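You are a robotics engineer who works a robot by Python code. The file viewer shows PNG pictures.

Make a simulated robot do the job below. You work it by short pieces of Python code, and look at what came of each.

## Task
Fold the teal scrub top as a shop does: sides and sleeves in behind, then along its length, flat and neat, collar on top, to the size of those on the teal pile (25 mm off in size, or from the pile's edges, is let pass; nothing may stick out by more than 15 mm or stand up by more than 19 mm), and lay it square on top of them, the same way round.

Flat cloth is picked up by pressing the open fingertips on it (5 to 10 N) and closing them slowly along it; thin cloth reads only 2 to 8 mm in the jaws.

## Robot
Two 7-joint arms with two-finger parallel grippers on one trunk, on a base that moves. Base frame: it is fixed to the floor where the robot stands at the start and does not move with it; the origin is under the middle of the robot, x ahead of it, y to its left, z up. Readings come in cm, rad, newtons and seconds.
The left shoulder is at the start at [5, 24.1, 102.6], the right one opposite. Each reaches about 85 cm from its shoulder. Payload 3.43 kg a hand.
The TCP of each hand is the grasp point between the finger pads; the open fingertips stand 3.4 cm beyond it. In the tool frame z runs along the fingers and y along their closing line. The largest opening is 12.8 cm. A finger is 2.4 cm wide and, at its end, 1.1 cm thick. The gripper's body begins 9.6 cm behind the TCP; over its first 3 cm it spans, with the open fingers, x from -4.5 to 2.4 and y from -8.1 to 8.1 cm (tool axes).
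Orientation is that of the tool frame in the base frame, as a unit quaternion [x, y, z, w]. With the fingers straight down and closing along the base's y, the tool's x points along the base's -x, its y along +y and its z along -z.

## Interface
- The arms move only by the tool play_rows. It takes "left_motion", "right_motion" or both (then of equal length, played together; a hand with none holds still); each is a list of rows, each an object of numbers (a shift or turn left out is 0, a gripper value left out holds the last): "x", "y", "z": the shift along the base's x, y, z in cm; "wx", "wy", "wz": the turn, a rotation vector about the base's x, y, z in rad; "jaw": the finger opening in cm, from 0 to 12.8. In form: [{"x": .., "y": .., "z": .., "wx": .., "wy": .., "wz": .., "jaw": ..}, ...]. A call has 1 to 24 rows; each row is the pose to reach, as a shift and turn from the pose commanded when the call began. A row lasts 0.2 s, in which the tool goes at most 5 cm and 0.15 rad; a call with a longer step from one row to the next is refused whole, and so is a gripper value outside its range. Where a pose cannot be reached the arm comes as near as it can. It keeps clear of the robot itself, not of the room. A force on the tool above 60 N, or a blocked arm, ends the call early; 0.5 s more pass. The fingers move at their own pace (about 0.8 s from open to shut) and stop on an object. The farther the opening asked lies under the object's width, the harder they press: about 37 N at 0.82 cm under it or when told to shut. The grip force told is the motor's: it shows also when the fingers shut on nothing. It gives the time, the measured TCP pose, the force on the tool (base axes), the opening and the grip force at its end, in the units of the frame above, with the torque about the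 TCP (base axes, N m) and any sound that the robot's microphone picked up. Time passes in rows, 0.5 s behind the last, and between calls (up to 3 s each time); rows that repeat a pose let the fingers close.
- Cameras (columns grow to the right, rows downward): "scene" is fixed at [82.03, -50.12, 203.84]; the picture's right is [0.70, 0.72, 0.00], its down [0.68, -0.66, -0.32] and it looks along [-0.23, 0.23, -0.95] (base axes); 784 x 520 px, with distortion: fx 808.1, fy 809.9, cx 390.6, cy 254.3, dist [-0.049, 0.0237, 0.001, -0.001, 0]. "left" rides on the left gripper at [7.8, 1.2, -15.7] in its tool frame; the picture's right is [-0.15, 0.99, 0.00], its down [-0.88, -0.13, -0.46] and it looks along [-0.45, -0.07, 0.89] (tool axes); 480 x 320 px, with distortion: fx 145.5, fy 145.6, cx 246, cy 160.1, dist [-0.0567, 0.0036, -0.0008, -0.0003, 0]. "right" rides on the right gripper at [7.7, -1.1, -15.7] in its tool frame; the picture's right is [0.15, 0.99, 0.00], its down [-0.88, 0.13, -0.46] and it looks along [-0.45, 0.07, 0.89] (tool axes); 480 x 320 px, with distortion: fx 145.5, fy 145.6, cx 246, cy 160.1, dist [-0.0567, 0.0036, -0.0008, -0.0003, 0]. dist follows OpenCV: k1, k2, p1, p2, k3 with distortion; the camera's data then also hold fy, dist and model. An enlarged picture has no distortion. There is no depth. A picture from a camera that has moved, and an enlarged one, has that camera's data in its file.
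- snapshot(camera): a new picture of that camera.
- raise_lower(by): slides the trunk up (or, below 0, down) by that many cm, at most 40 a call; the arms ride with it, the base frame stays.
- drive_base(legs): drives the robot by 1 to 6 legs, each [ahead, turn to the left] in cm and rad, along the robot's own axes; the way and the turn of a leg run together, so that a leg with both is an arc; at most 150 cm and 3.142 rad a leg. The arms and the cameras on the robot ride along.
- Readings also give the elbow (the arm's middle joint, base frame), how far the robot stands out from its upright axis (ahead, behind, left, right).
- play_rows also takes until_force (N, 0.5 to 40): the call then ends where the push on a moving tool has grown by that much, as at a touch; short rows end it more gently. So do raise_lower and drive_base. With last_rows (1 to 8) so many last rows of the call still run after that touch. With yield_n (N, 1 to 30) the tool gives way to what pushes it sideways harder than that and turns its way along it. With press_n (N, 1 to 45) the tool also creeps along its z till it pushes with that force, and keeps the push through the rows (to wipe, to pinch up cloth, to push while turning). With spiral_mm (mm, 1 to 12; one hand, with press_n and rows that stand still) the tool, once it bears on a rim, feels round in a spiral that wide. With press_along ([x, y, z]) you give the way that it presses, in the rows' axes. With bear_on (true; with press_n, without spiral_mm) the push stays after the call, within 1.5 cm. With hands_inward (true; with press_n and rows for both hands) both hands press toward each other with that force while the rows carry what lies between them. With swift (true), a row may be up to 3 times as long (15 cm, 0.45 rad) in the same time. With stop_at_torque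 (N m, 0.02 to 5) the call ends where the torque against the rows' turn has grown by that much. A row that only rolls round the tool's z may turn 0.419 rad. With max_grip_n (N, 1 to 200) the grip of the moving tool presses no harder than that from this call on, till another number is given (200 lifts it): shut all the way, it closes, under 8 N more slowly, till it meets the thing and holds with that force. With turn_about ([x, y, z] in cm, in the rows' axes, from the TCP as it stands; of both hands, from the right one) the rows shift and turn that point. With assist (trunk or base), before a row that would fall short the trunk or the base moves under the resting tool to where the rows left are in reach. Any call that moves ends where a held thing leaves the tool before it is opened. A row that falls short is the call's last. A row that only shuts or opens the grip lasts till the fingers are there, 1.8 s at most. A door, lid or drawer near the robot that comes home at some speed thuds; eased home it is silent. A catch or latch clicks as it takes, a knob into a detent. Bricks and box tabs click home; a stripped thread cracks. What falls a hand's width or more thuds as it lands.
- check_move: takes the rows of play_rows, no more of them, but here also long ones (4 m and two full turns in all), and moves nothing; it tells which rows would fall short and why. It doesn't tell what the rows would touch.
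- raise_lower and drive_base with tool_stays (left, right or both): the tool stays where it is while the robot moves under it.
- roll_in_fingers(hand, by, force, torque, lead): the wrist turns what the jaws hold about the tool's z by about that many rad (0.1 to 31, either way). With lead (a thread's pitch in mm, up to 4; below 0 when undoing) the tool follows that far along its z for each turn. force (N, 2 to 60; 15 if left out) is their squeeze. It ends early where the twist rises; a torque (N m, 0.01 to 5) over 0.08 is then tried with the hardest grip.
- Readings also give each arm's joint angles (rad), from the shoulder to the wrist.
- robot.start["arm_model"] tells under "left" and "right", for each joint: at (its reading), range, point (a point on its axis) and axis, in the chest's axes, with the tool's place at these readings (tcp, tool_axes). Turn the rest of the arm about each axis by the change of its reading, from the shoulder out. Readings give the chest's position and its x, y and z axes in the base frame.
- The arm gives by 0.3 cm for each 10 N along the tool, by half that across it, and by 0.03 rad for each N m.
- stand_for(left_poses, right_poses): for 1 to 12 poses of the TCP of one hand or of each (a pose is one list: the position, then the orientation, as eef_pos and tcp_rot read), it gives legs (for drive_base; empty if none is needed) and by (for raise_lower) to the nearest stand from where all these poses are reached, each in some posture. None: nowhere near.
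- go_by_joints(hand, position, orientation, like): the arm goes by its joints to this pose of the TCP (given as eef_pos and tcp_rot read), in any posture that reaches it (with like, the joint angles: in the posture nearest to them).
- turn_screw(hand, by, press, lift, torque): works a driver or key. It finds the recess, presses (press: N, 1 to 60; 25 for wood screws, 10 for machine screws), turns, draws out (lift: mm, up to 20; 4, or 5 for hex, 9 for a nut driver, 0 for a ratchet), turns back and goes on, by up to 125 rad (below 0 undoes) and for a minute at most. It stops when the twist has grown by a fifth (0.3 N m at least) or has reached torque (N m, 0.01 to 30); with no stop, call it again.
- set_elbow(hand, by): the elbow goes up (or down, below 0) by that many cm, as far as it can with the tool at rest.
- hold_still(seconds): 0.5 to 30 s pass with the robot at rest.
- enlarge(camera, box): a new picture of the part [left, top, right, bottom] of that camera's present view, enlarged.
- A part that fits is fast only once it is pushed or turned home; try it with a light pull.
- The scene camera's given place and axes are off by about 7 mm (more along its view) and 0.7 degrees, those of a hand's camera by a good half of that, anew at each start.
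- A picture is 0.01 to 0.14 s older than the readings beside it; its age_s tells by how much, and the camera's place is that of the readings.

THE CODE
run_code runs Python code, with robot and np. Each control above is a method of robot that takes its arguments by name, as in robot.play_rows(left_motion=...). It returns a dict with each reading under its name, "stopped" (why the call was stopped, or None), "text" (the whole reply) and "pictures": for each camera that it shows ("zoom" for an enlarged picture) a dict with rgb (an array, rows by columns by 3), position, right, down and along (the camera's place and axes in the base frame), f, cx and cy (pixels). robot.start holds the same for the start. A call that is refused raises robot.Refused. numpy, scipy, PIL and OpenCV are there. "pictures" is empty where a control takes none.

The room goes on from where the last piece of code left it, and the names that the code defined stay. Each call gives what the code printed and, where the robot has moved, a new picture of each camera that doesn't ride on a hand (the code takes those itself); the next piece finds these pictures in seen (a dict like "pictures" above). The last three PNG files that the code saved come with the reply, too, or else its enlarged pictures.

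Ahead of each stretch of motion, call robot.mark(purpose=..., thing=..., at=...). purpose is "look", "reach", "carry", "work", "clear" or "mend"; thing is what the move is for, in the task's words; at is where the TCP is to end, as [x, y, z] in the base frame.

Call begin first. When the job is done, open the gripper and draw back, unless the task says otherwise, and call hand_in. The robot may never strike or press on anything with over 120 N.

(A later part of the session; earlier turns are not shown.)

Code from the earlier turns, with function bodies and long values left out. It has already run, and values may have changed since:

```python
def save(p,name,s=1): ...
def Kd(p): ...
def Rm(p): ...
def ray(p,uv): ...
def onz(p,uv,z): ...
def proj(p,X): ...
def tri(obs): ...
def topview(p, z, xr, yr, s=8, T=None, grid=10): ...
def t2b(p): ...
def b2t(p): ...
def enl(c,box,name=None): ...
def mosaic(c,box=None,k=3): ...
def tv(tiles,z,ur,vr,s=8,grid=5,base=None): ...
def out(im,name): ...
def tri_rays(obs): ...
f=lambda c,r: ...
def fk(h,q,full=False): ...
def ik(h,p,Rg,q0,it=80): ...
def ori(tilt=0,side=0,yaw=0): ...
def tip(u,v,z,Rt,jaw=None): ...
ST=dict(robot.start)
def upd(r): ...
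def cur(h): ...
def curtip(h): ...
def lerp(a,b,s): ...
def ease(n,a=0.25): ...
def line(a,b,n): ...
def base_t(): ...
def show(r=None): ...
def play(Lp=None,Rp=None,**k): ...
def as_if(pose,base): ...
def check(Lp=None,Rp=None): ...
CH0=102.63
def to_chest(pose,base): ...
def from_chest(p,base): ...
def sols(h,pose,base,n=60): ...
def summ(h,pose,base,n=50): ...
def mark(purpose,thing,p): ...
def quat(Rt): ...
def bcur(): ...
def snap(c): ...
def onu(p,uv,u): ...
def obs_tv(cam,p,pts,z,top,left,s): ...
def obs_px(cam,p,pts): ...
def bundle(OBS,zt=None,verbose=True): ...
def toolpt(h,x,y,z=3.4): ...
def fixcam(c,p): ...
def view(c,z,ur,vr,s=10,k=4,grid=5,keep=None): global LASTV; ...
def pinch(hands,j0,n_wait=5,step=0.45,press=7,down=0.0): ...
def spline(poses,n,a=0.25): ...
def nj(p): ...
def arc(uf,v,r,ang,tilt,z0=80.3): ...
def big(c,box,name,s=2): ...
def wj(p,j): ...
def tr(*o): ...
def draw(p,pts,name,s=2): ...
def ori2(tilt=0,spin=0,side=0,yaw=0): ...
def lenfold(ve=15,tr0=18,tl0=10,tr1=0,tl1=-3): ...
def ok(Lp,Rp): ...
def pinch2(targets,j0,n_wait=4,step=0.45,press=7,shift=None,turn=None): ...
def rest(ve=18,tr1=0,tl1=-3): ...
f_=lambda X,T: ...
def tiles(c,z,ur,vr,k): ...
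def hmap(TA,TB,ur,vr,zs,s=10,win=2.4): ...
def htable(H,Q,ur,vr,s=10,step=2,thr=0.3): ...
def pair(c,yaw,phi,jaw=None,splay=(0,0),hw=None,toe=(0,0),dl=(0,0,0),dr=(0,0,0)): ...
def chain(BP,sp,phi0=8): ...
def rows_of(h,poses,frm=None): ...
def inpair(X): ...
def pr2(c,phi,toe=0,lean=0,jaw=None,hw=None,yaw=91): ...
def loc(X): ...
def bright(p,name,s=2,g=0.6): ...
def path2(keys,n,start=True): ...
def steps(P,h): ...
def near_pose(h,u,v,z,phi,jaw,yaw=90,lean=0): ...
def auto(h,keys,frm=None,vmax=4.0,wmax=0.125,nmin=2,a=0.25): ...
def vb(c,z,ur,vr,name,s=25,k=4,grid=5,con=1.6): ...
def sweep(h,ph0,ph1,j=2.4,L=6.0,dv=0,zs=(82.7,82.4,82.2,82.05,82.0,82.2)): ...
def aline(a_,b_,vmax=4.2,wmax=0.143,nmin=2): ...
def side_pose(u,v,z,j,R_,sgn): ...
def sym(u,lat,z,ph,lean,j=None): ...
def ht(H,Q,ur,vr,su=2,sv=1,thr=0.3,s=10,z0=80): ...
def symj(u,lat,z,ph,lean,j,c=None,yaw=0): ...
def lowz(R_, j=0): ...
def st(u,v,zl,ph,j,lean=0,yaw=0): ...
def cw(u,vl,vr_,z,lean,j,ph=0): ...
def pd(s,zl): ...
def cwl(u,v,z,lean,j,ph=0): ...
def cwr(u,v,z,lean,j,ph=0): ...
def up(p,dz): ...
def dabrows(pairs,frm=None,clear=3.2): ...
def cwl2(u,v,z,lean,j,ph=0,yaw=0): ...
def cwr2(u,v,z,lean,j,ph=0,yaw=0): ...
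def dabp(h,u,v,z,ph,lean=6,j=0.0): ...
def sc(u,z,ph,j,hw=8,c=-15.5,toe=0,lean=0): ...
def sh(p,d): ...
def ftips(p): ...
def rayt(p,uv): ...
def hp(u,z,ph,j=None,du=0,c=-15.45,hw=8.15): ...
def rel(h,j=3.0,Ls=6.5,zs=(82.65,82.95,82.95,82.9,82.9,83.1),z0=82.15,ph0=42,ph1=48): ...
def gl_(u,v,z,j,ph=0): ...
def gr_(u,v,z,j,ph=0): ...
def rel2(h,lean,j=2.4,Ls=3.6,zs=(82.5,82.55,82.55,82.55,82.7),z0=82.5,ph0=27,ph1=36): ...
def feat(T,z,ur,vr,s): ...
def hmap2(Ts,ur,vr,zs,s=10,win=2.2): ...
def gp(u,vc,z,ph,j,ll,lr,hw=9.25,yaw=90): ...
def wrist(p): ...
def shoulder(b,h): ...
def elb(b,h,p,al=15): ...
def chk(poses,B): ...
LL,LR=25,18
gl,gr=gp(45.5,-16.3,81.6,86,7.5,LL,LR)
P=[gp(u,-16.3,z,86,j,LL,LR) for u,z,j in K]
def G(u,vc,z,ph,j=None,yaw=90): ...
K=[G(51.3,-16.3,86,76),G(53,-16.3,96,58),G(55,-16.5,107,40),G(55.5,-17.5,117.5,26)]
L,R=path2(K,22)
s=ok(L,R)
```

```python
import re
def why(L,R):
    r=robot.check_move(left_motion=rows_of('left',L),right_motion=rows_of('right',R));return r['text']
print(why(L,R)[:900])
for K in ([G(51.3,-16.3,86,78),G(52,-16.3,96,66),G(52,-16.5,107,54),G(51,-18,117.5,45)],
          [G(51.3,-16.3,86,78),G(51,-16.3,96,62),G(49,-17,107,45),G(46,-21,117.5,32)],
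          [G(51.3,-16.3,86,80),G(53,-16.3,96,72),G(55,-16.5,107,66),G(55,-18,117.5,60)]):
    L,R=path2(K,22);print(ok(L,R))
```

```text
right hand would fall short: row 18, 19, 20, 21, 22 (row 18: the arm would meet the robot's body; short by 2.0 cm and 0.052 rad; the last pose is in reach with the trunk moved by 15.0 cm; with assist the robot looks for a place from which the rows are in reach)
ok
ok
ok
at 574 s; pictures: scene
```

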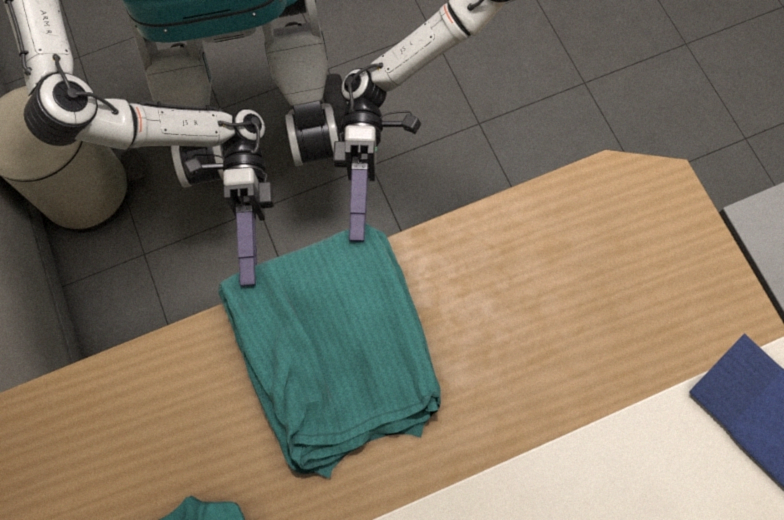

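```python
K=[G(51.3,-16.3,86,78),G(52.5,-16.3,96,66),G(53,-16.5,107,54),G(52.5,-17.5,117.5,45)]
L,R=path2(K,22)
s=ok(L,R);print(len(L),steps(L,'left'),steps(R,'right'),s)
if s=='ok':
    r=play(L,R);show(r)
    bright(snap('left'),'b.png',g=0.7);bright(snap('right'),'c.png',g=0.7)
    bright(enl('scene',(120,60,480,400)),'a.png',s=1.3,g=0.7)
```

```text
22 (np.float64(2.83), np.float64(0.054)) (np.float64(2.84), np.float64(0.053)) ok
stopped: None
left tip [ 52.55  -8.23 117.45] dir [ 0.64 -0.43 -0.64] jaw 0.75 grip 25.5 F [ 1.9 -1.1 -2.6] elb [ 21.  27. 123.] q [ 2.45  0.79 -1.82  1.63  1.8  -1.14 -0.66]
right tip [ 52.55 -26.76 117.4 ] dir [ 0.67 -0.31 -0.68] jaw 0.72 grip 23.2 F [-0.6 -0.4  0.1] elb [ 17. -40. 124.] q [ 2.18 -0.03 -1.47  1.    1.26 -1.7  -0.71]
base [ -7.71 -12.69 -11.46] chest z 105.76 t 579.3
at 580 s; pictures: scene, b.png, c.png, a.png
```

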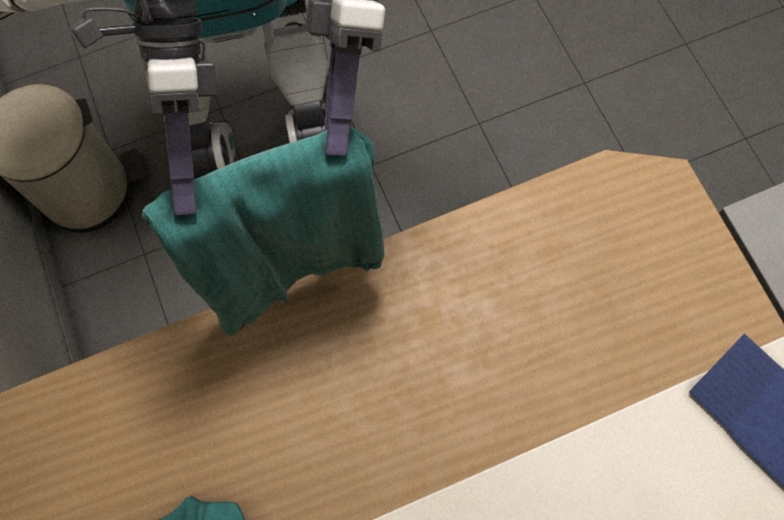

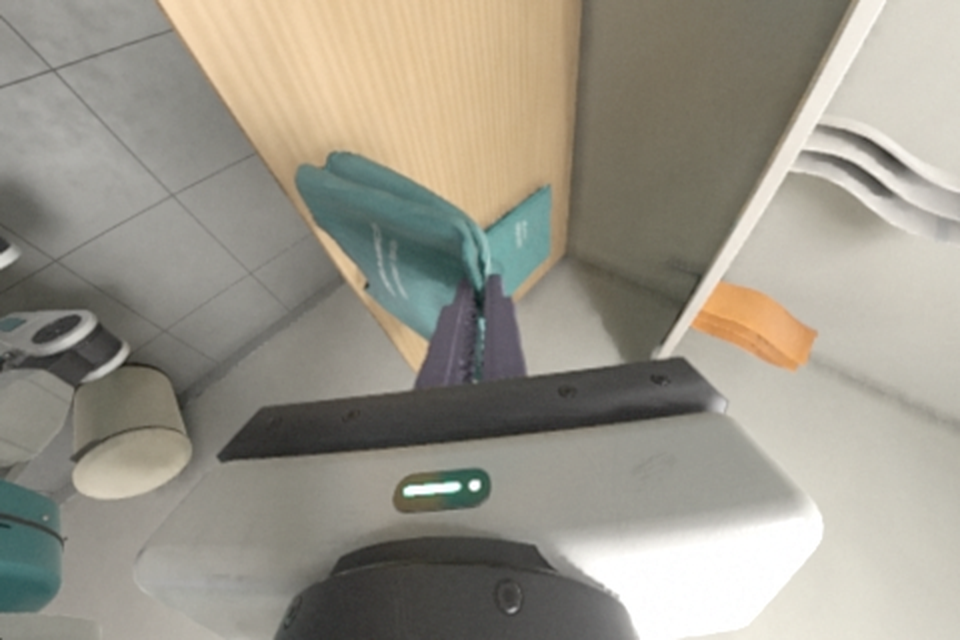

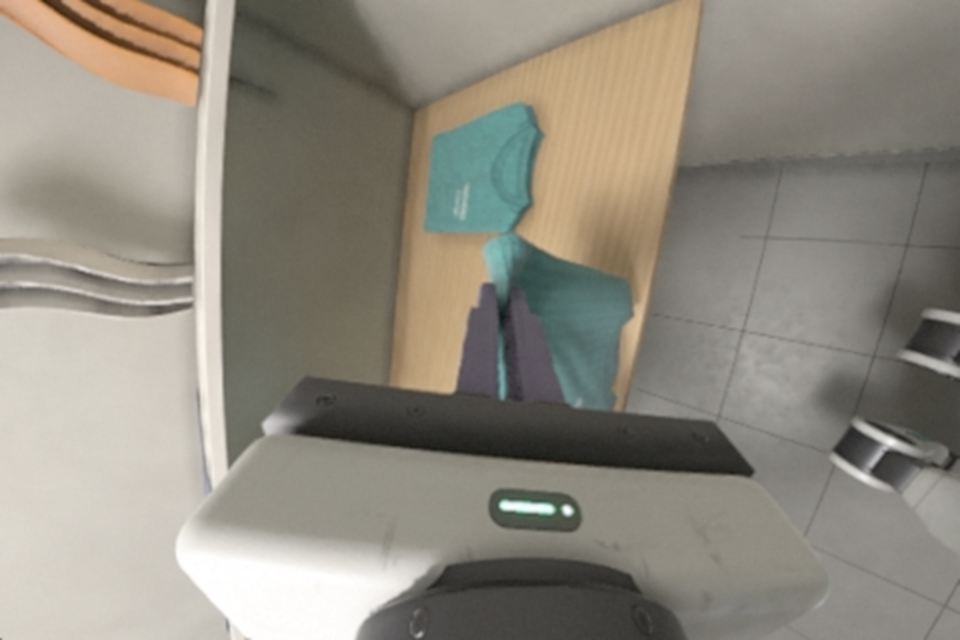

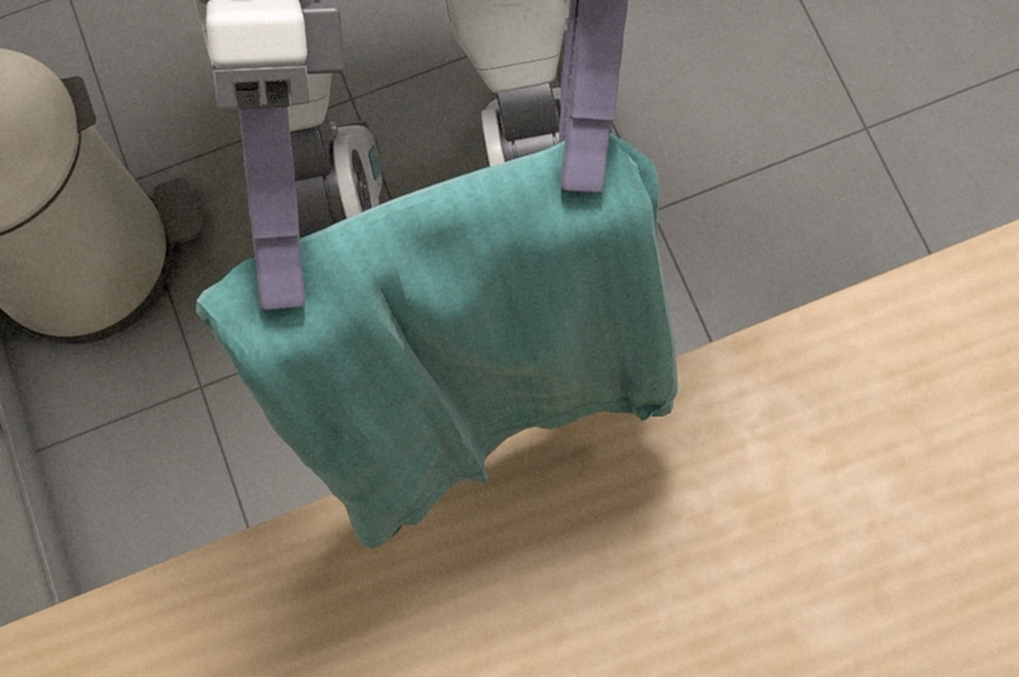

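```python
K=[G(42,-28,118,34),G(29.3,-42.6,118,17)]
L,R=path2(K,20)
s=ok(L,R);print(len(L),steps(L,'left'),steps(R,'right'),s)
if s=='ok':
    r=play(L,R);show(r);print(ST['stands out'])
    b=base_t();d=43.0*np.array([np.cos(np.radians(b[2])),np.sin(np.radians(b[2])),0])
    print('after drive: base',b[:2]+d[:2],'elbow',b2t(ST['right_elbow'])+d,'tips',curtip('left')+d,curtip('right')+d)
    bright(snap('left'),'b.png',g=0.7);bright(snap('right'),'c.png',g=0.7)
```

```text
20 (np.float64(2.56), np.float64(0.041)) (np.float64(2.55), np.float64(0.041)) ok
stopped: None
left tip [ 29.22 -33.39 117.95] dir [ 0.27 -0.43 -0.86] jaw 0.73 grip 25.5 F [ 0.5  0.7 -1.3] elb [ 19.   6. 131.] q [ 2.53  0.07 -1.61  1.26  2.25 -1.4  -0.14]
right tip [ 29.24 -51.81 118.06] dir [ 0.28 -0.31 -0.91] jaw 0.7 grip 22.6 F [ 0.3 -0.6 -0.6] elb [  1. -58. 127.] q [ 2.61  0.71 -1.81  1.49  1.87 -2.   -1.06]
base [ -7.71 -12.69 -11.46] chest z 105.83 t 584.7
[46.0, 28.0, 30.0, 50.0]
after drive: base [ 34.42925831 -21.23051276] elbow [ 42.94056747 -67.0108537  126.9       ] tips [ 71.35885717 -41.93588656 117.95102525] [ 71.38736171 -60.3538641  118.05717918]
at 587 s; pictures: scene, b.png, c.png
```

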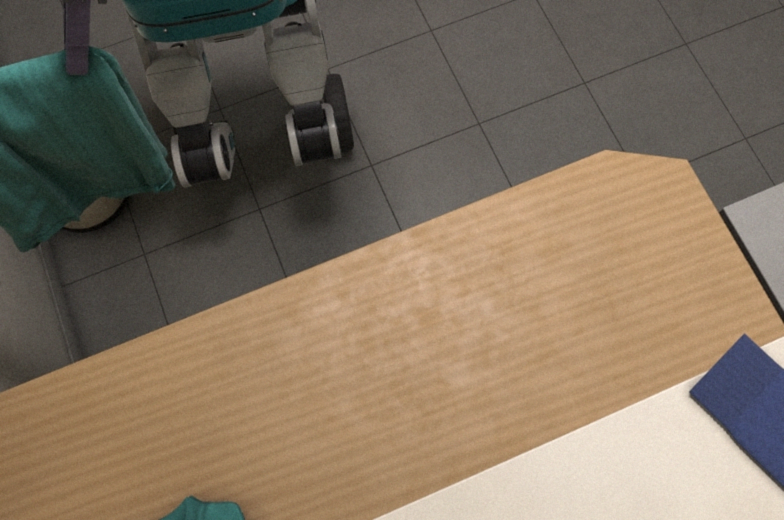

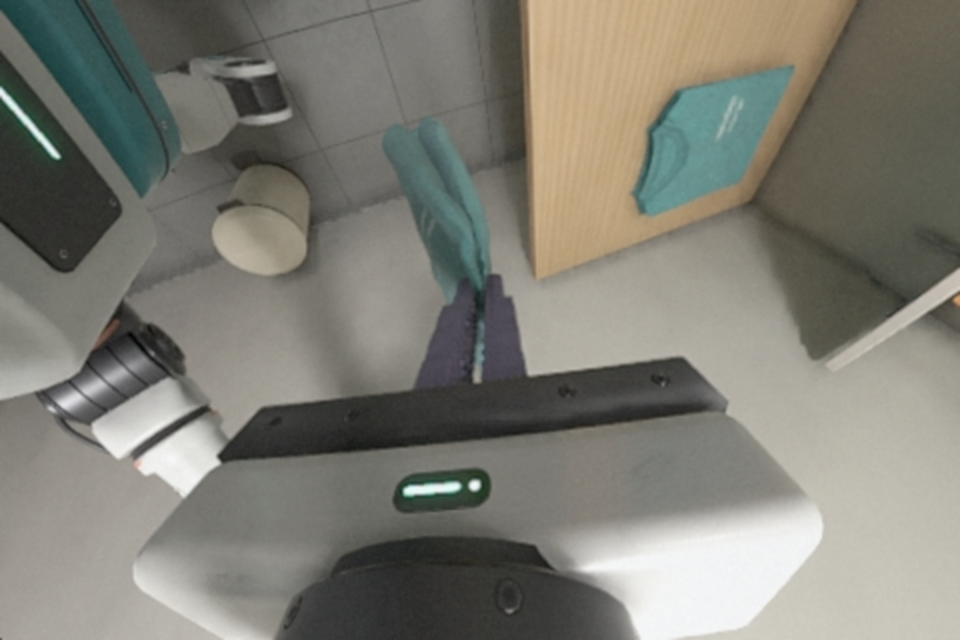

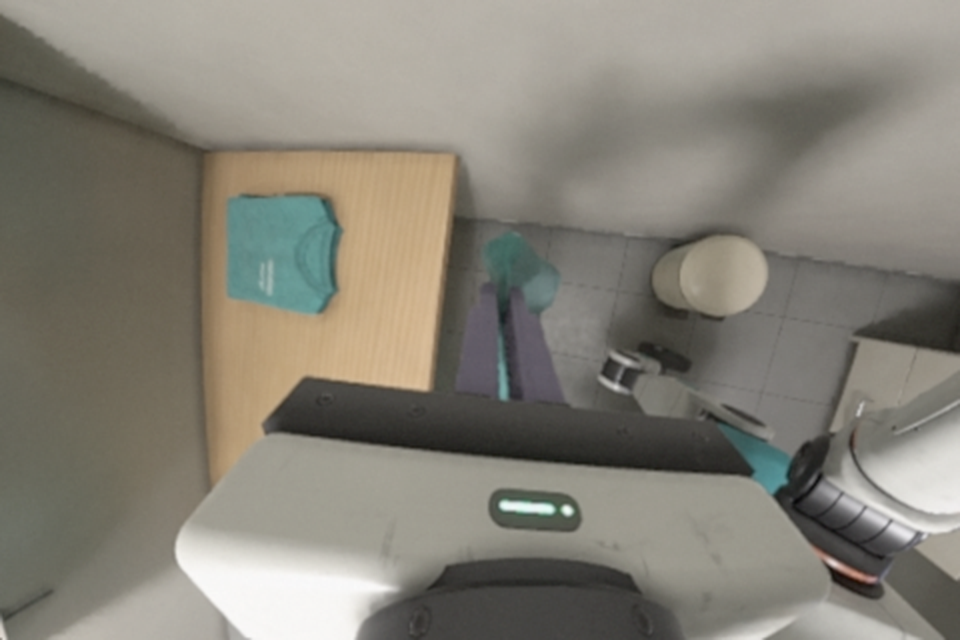

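```python
b=base_t();FB=(34.43,-21.23,b[2],ST['chest position'][2]-CH0)
path=[(71.3,118,17),(76,113.5,21),(84,106,28),(94,97,36),(103,91,44),(110.5,86.5,50),(114.2,88,54)]
def simarm(h,q,poses,B):
    o=[]
    for p in poses:
        pp,Rg=to_chest(p,B);q,ep,er,pts=ik(h,pp,Rg,q);o.append((from_chest(pts[3],B).round(0),np.round(q,2),round(ep,2)))
    return o
P=[G(u,-51.2,z,ph,1) for u,z,ph in path]
for h,i in (('right',1),('left',0)):
    S=spline([p[i] for p in P],30)
    for e in simarm(h,ST[h+'_joint angles'],S,FB)[::3]: print(h,*e)
for m,q,e in sorted(sols('right',P[0][1],FB,60),key=lambda t:t[2][1])[::3]: print(round(m,2),np.round(q,2),e.round(0))
vb('right',80,(45,120),(-85,-30),'a.png',s=12,k=4,grid=5)
vb('right',83.7,(72,120),(-72,-30),'b.png',s=18,k=5,grid=2)
vb('left',83.7,(72,120),(-72,-30),'c.png',s=18,k=5,grid=2)
```

```text
right [ 43. -67. 127.] [ 2.65  0.72 -1.86  1.5   1.9  -1.98 -1.07] 0.02
right [ 43. -67. 127.] [ 2.63  0.73 -1.87  1.52  1.88 -1.94 -1.05] 0.0
right [ 44. -68. 126.] [ 2.58  0.74 -1.89  1.58  1.83 -1.84 -1.01] 0.0
right [ 46. -68. 124.] [ 2.46  0.75 -1.94  1.64  1.7  -1.63 -0.92] 0.0
right [ 50. -68. 121.] [ 2.28  0.71 -2.    1.63  1.51 -1.37 -0.81] 0.0
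right [ 54. -66. 118.] [ 2.09  0.61 -2.05  1.49  1.32 -1.13 -0.71] 0.0
right [ 58. -64. 115.] [ 1.92  0.48 -2.08  1.27  1.18 -0.94 -0.63] 0.0
right [ 62. -60. 110.] [ 1.75  0.32 -2.08  0.95  1.12 -0.77 -0.63] 0.0
right [ 63. -57. 108.] [ 1.68  0.22 -2.05  0.73  1.15 -0.69 -0.7 ] 0.0
right [ 64. -56. 108.] [ 1.66  0.19 -2.04  0.64  1.17 -0.66 -0.75] 0.01
left [ 62.  -2. 131.] [ 2.53  0.06 -1.61  1.25  2.25 -1.4  -0.13] 0.0
left [ 62.  -2. 131.] [ 2.52  0.07 -1.62  1.28  2.23 -1.37 -0.14] 0.01
left [ 63.  -1. 130.] [ 2.48  0.09 -1.67  1.35  2.16 -1.28 -0.14] 0.0
left [ 65.  -1. 128.] [ 2.39  0.12 -1.79  1.45  2.01 -1.12 -0.14] 0.0
left [ 68.  -2. 125.] [ 2.27  0.12 -1.94  1.47  1.8  -0.91 -0.13] 0.0
left [ 71.  -3. 121.] [ 2.13  0.07 -2.09  1.37  1.59 -0.72 -0.11] 0.0
left [ 72.  -6. 117.] [ 1.98  0.01 -2.19  1.17  1.45 -0.58 -0.12] 0.0
left [ 73.  -8. 111.] [ 1.79 -0.06 -2.23  0.88  1.42 -0.46 -0.24] 0.01
left [ 73. -10. 109.] [ 1.7  -0.11 -2.2   0.67  1.49 -0.43 -0.44] 0.0
left [ 73. -10. 108.] [ 1.67 -0.13 -2.17  0.58  1.53 -0.43 -0.53] 0.01
0.03 [ 2.66  0.72 -1.87  1.5  -1.24  1.98  2.07] [ 42. -67. 127.]
0.03 [-0.48  2.42  1.27  1.5  -1.24  1.98  2.07] [ 42. -67. 127.]
0.03 [-0.48  2.42  1.27  1.5   1.9  -1.98 -1.07] [ 42. -67. 127.]
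0.03 [-0.48  2.42  1.27  1.5  -1.24  1.98  2.07] [ 42. -67. 127.]
0.03 [ 2.66  0.72 -1.87  1.5   1.9  -1.98 -1.07] [ 42. -67. 127.]
0.07 [ 2.71  0.7  -1.96  1.5   1.94 -1.94 -1.09] [ 42. -66. 128.]
0.1 [-0.35  2.47  1.06  1.5   2.01 -1.87 -1.12] [ 40. -65. 129.]
0.03 [-0.23  2.54  0.85  1.5   2.12 -1.76 -1.18] [ 38. -63. 131.]
0.03 [-0.23  2.54  0.85  1.5  -1.02  1.76  1.96] [ 38. -63. 131.]
0.04 [ 2.92  0.6  -2.3   1.5  -1.01  1.75  1.96] [ 38. -63. 131.]
at 594 s; pictures: a.png, b.png, c.png
```

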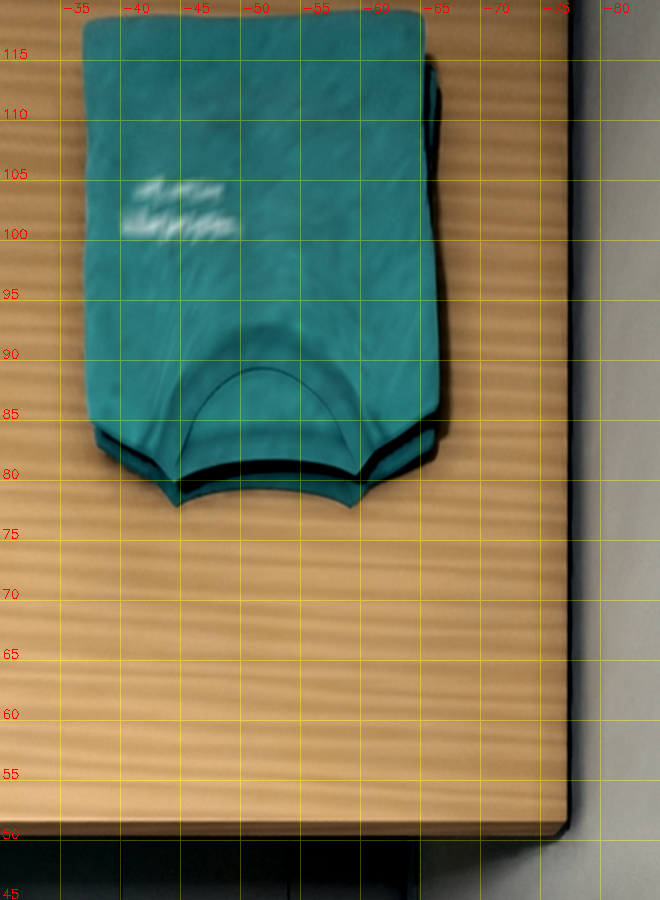

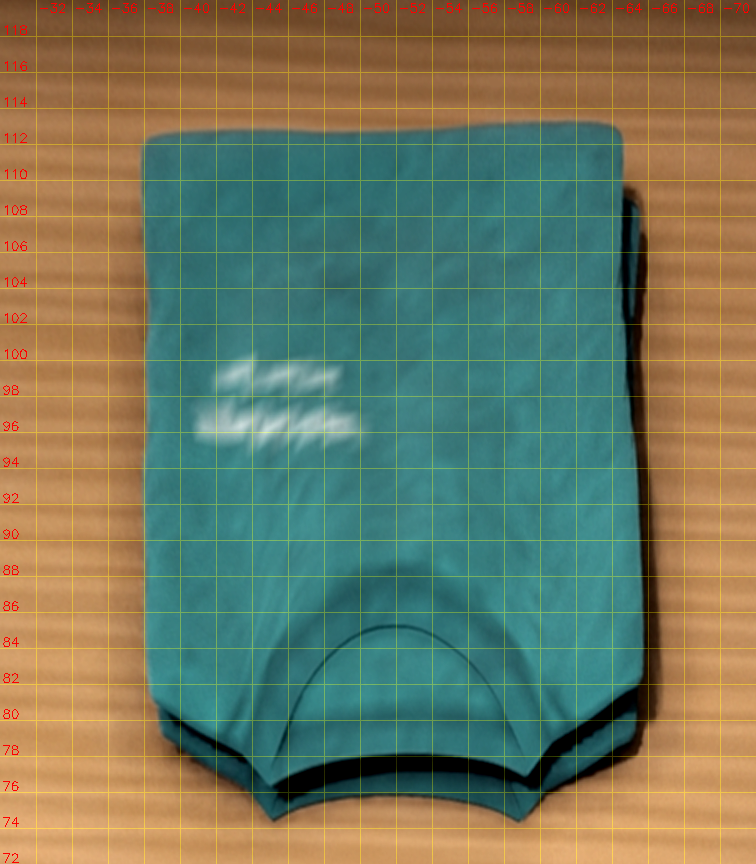

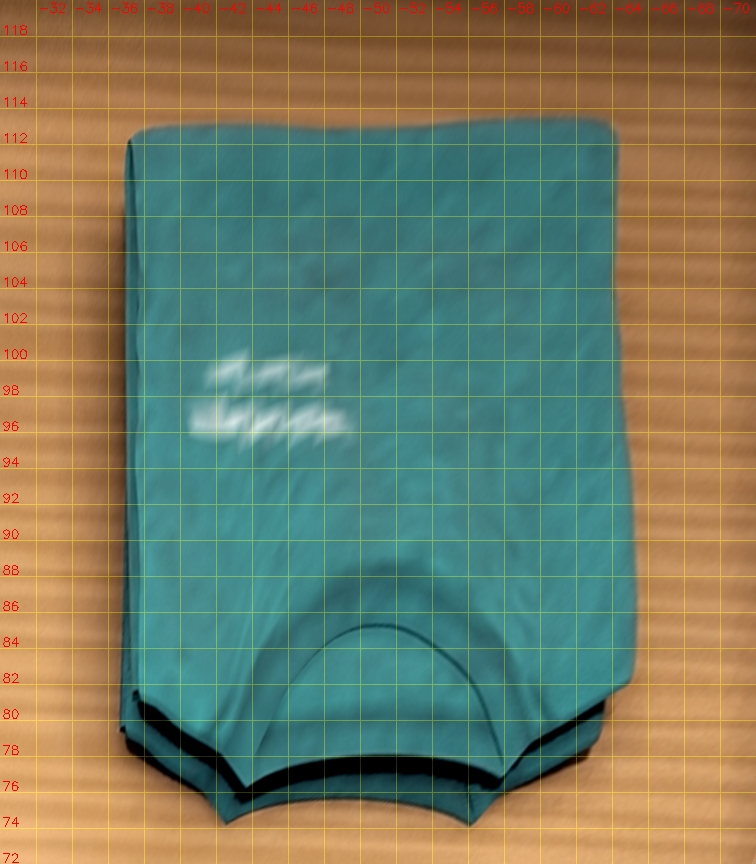

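```python
mark('carry','teal scrub top',(70.4,-59.3,121))
r=upd(robot.set_elbow(hand='right',by=2.8));print(b2t(ST['right_elbow']),ST['stands out'],r['stopped'])
r=upd(robot.drive_base(legs=[[42.8,0]]));show(r);print(ST['stands out'])
bright(snap('left'),'b.png',g=0.7);bright(snap('right'),'c.png',g=0.7)
```

```text
[ -1.65522853 -56.84567018 129.2       ] [46.0, 28.0, 30.0, 49.0] None
stopped: None
left tip [ 70.79 -42.36 117.93] dir [ 0.26 -0.43 -0.86] jaw 0.73 grip 25.4 F [ 0.3 -0.2 -1.5] elb [ 61.  -3. 131.] q [ 2.53  0.07 -1.61  1.25  2.25 -1.4  -0.14]
right tip [ 70.71 -60.79 118.02] dir [ 0.28 -0.32 -0.91] jaw 0.7 grip 22.6 F [-0.  -1.1 -0.2] elb [ 40. -66. 129.] q [ 2.77  0.66 -2.05  1.48  1.99 -1.87 -1.11]
base [ 33.26 -21.81 -12.03] chest z 105.74 t 597.7
[46.0, 28.0, 30.0, 49.0]
at 600 s; pictures: scene, b.png, c.png
```

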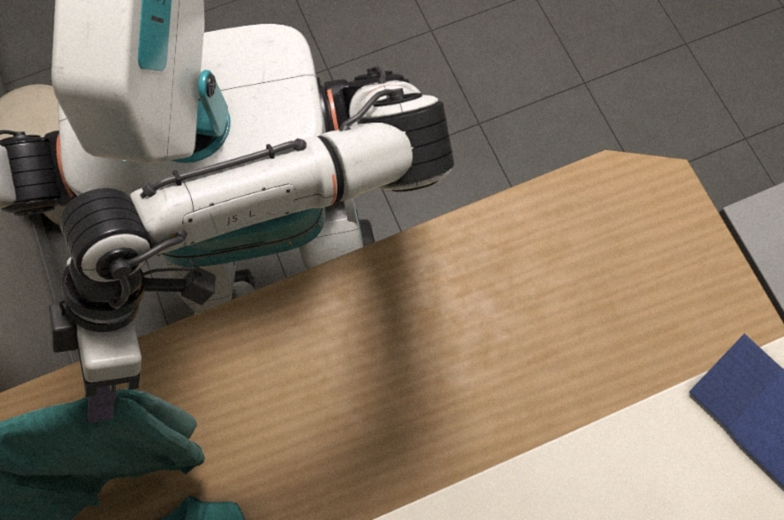

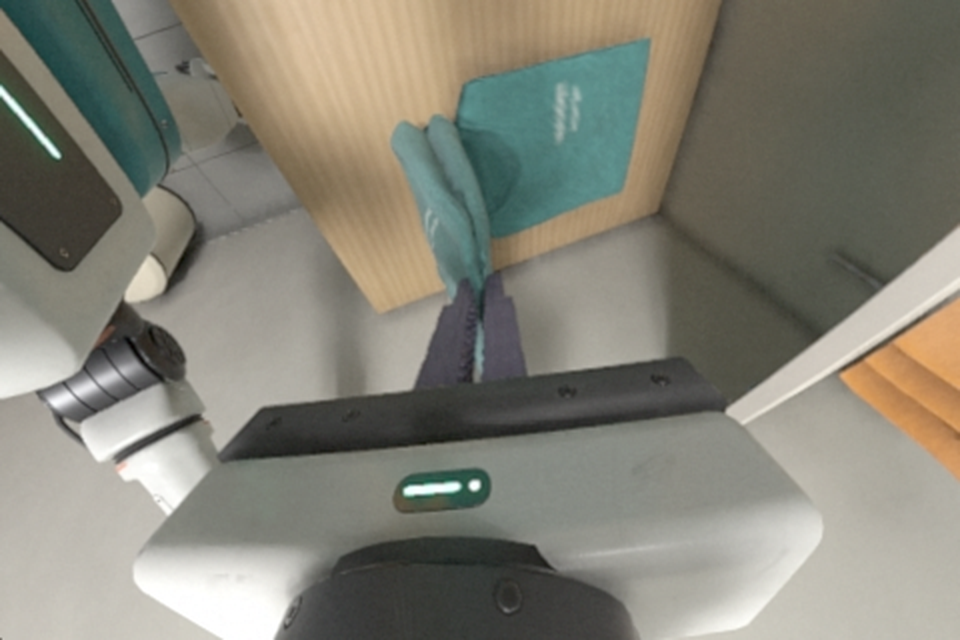

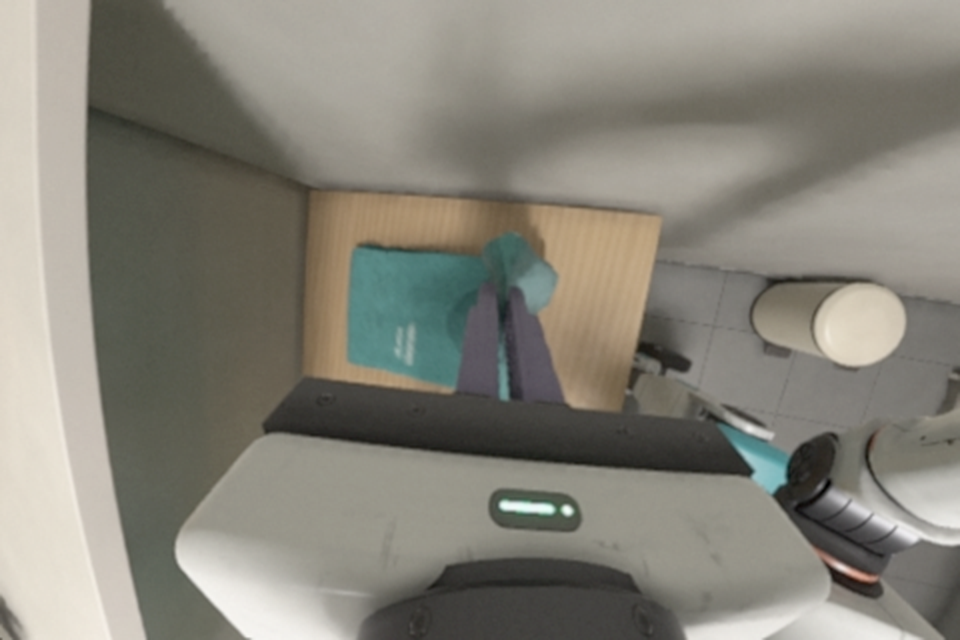

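```python
bright(enl('scene',(0,360,280,520)),'a.png',s=1.3,g=0.7)
bright(enl('left',(170,45,290,165)),'b.png',g=0.7)
vb('right',83.7,(72,120),(-72,-30),'c.png',s=18,k=4,grid=2)
P=[G(u,-51.2,z,ph) for u,z,ph in path[1:]]
print(ok([p[0] for p in P],[p[1] for p in P]))
for u,z,ph in ((114.2,88,54),(115,88,54),(114,88,50),(111,86.3,48),(111,86.3,42),(111,86.3,38)):
    p=G(u,-51.2,z,ph);bb=(*base_t(),ST['chest position'][2]);print(u,ph,[round(np.linalg.norm(wrist(x)-shoulder(bb,h)),1) for x,h in zip(p,('left','right'))],ok([q[0] for q in P[:4]]+[p[0]],[q[1] for q in P[:4]]+[p[1]]))
```

```text
ok
114.2 54 [np.float64(60.1), np.float64(60.6)] ok
115 54 [np.float64(60.8), np.float64(61.4)] ok
114 50 [np.float64(60.8), np.float64(61.5)] ok
111 48 [np.float64(58.8), np.float64(59.1)] ok
111 42 [np.float64(60.2), np.float64(61.0)] ok
111 38 [np.float64(61.3), np.float64(62.3)] r:row 5 (row 5: the arm is stretched; short by 0.9
at 600 s; pictures: scene, a.png, b.png, c.png
```

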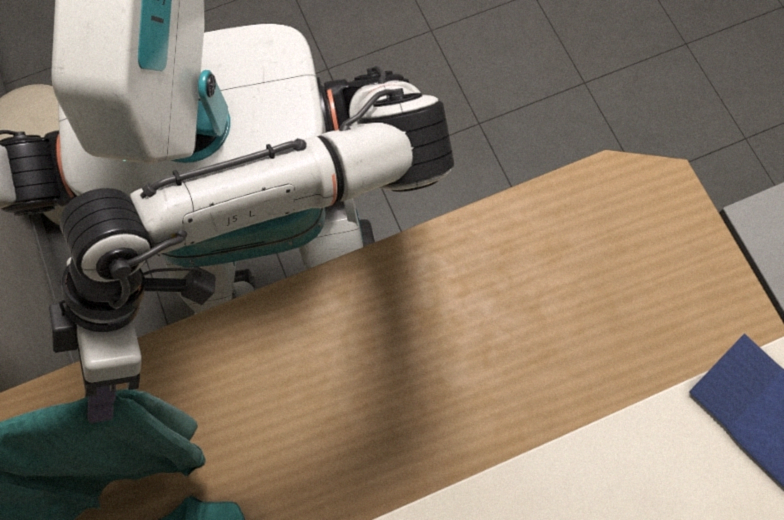

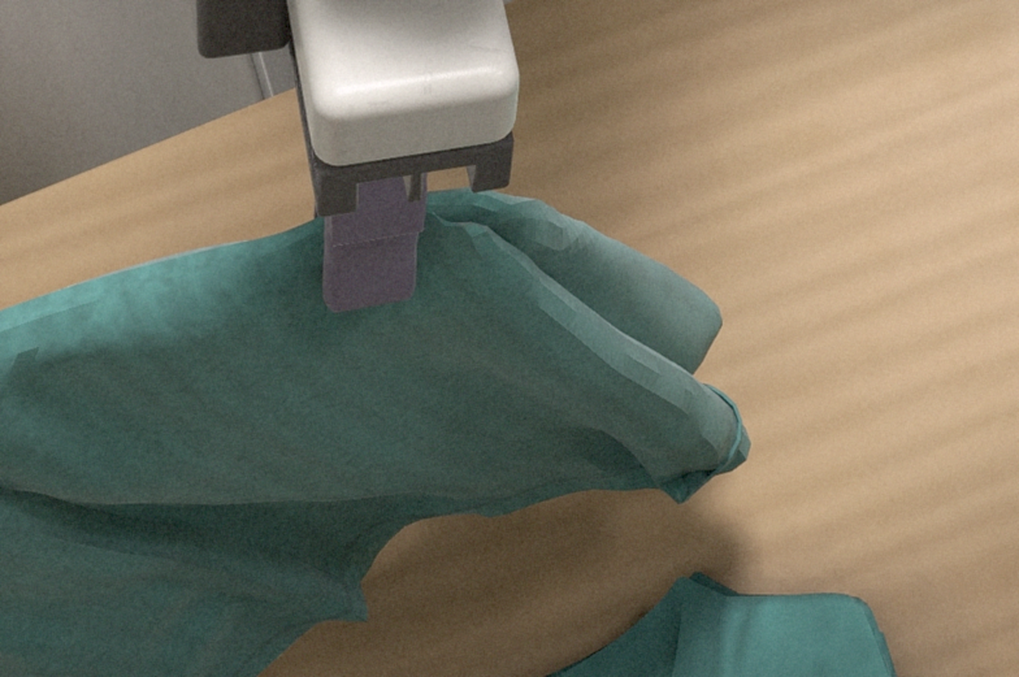

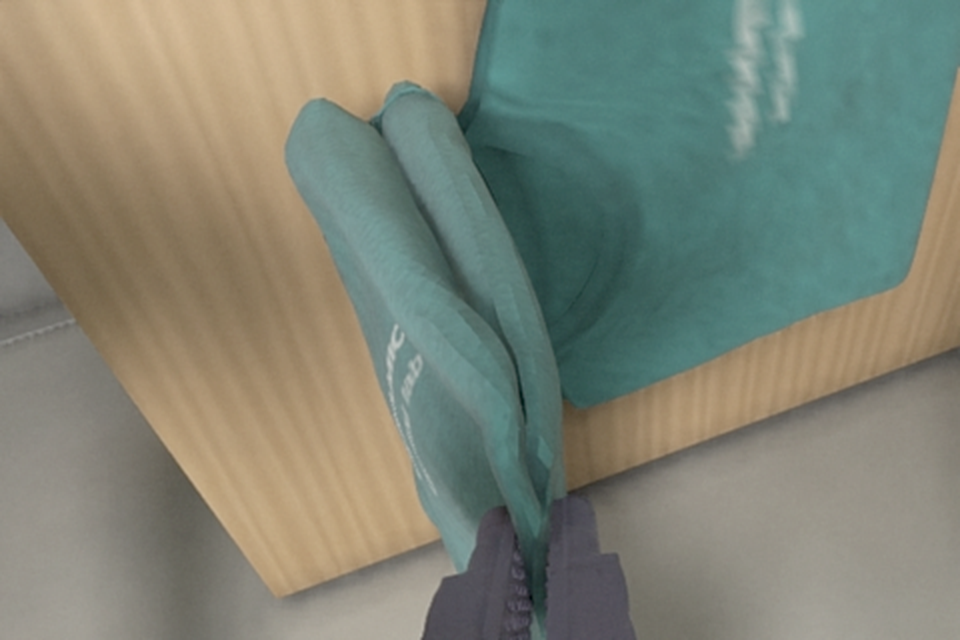

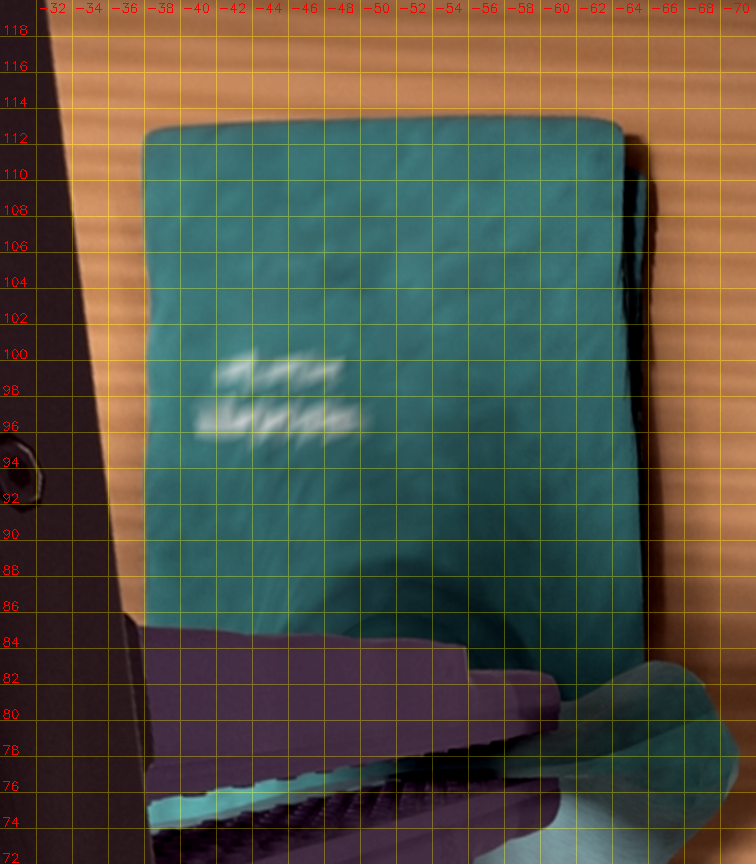

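```python
mark('carry','teal scrub top',(108.2,-59.2,88.7))
VC=-51.1
K=[G(75,VC,113.8,20),G(82,VC,110.3,25),G(90.5,VC,104.8,31)]
L,R=path2(K,13)
K2=[G(98.5,VC,98.2,37),G(105,VC,92.2,43),G(109,VC,88.6,47)]
La,Ra=path2(K+K2,24)
s=ok(La,Ra);print(steps(La,'left'),steps(Ra,'right'),s)
bb=base_t();Bq=(bb[0],bb[1],bb[2],ST['chest position'][2]-CH0)
print([e[0][1] for e in simarm('right',ST['right_joint angles'],Ra,Bq)])
if s=='ok':
    r=play(La,Ra);show(r)
    vb('scene',85,(66,92),(-66,-30),'a.png',s=24,k=5,grid=2,con=1.6)
    bright(snap('left'),'b.png',g=0.7);bright(snap('right'),'c.png',g=0.7)
```

```text
(np.float64(3.48), np.float64(0.036)) (np.float64(3.48), np.float64(0.036)) ok
[np.float64(-66.0), np.float64(-66.0), np.float64(-66.0), np.float64(-66.0), np.float64(-66.0), np.float64(-66.0), np.float64(-66.0), np.float64(-66.0), np.float64(-66.0), np.float64(-65.0), np.float64(-65.0), np.float64(-64.0), np.float64(-64.0), np.float64(-63.0), np.float64(-62.0), np.float64(-62.0), np.float64(-61.0), np.float64(-60.0), np.float64(-59.0), np.float64(-59.0), np.float64(-58.0), np.float64(-58.0), np.float64(-58.0), np.float64(-58.0)]
stopped: None
left tip [108.96 -41.84  88.63] dir [ 0.67 -0.42 -0.62] jaw 0.73 grip 25.4 F [ 1.1 -0.1 -0.5] elb [ 73.  -7. 112.] q [ 1.8  -0.01 -2.12  0.88  1.48 -0.55 -0.38]
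right tip [109.   -60.38  88.65] dir [ 0.7  -0.31 -0.65] jaw 0.7 grip 22.6 F [-2.  -1.7  0.6] elb [ 61. -58. 112.] q [ 1.8   0.26 -2.13  0.87  1.31 -0.78 -0.75]
base [ 33.3  -21.81 -12.03] chest z 105.71 t 605.5
at 605 s; pictures: scene, a.png, b.png, c.png
```

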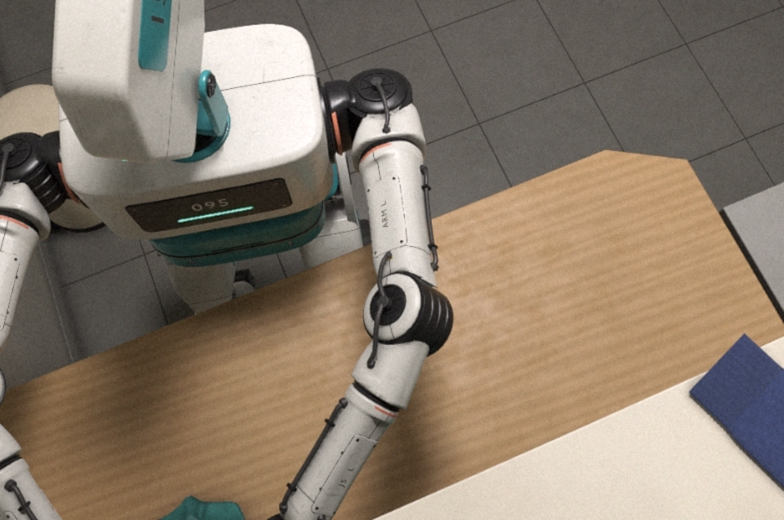

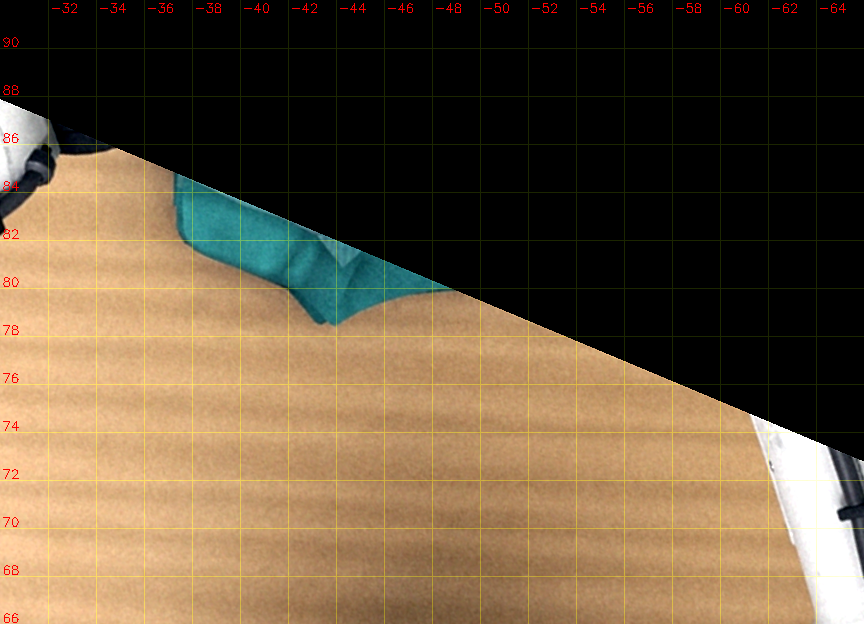

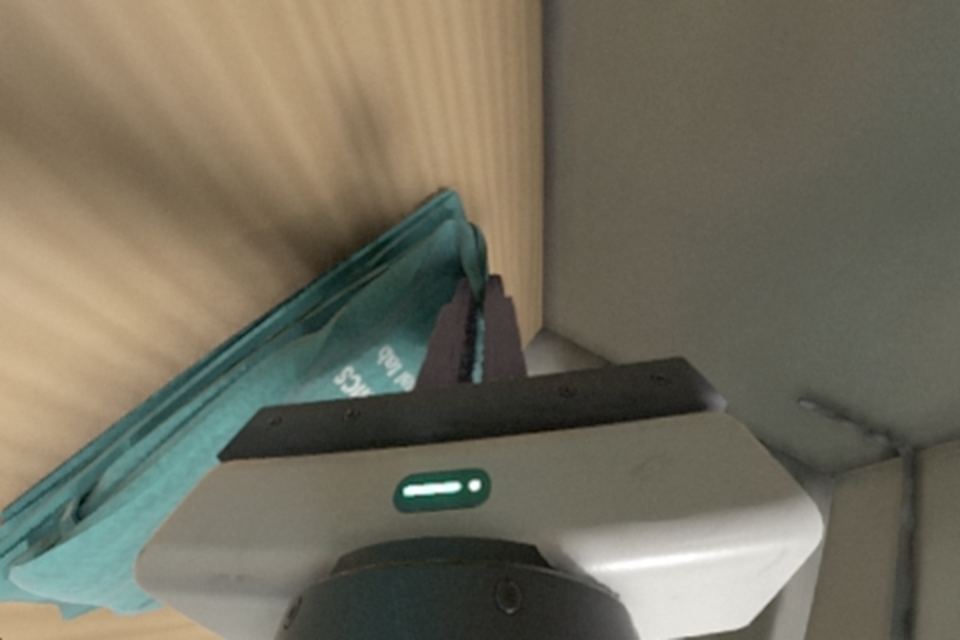

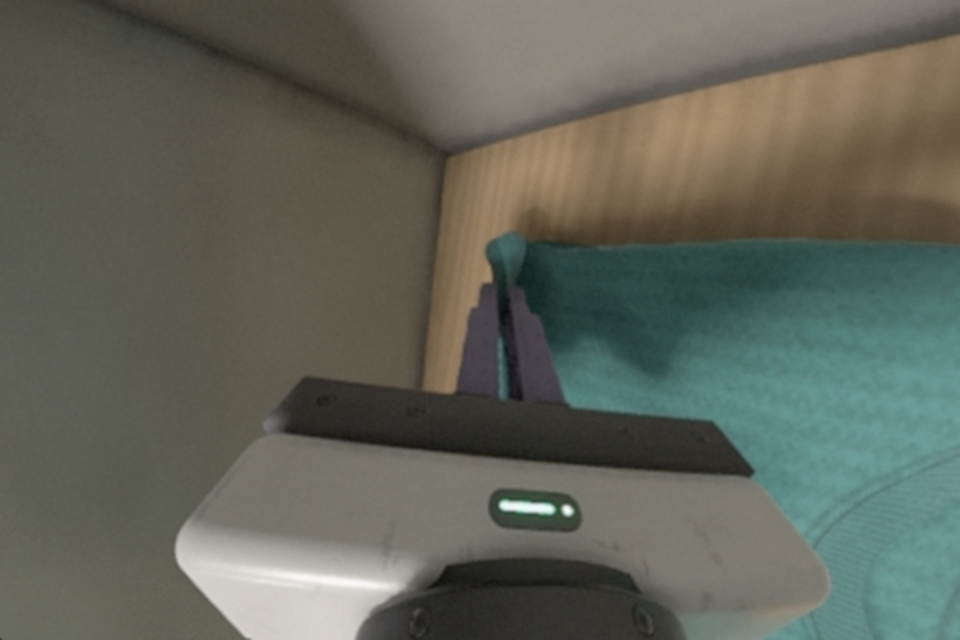

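```python
bright(enl('left',(0,85,260,320)),'a.png',s=2.4,g=0.7)
vb('left',85.5,(74,118),(-56,-30),'b.png',s=20,k=3,grid=2)
vb('right',86,(74,118),(-72,-44),'c.png',s=20,k=3,grid=2)
```

```text
at 605 s; pictures: a.png, b.png, c.png
```

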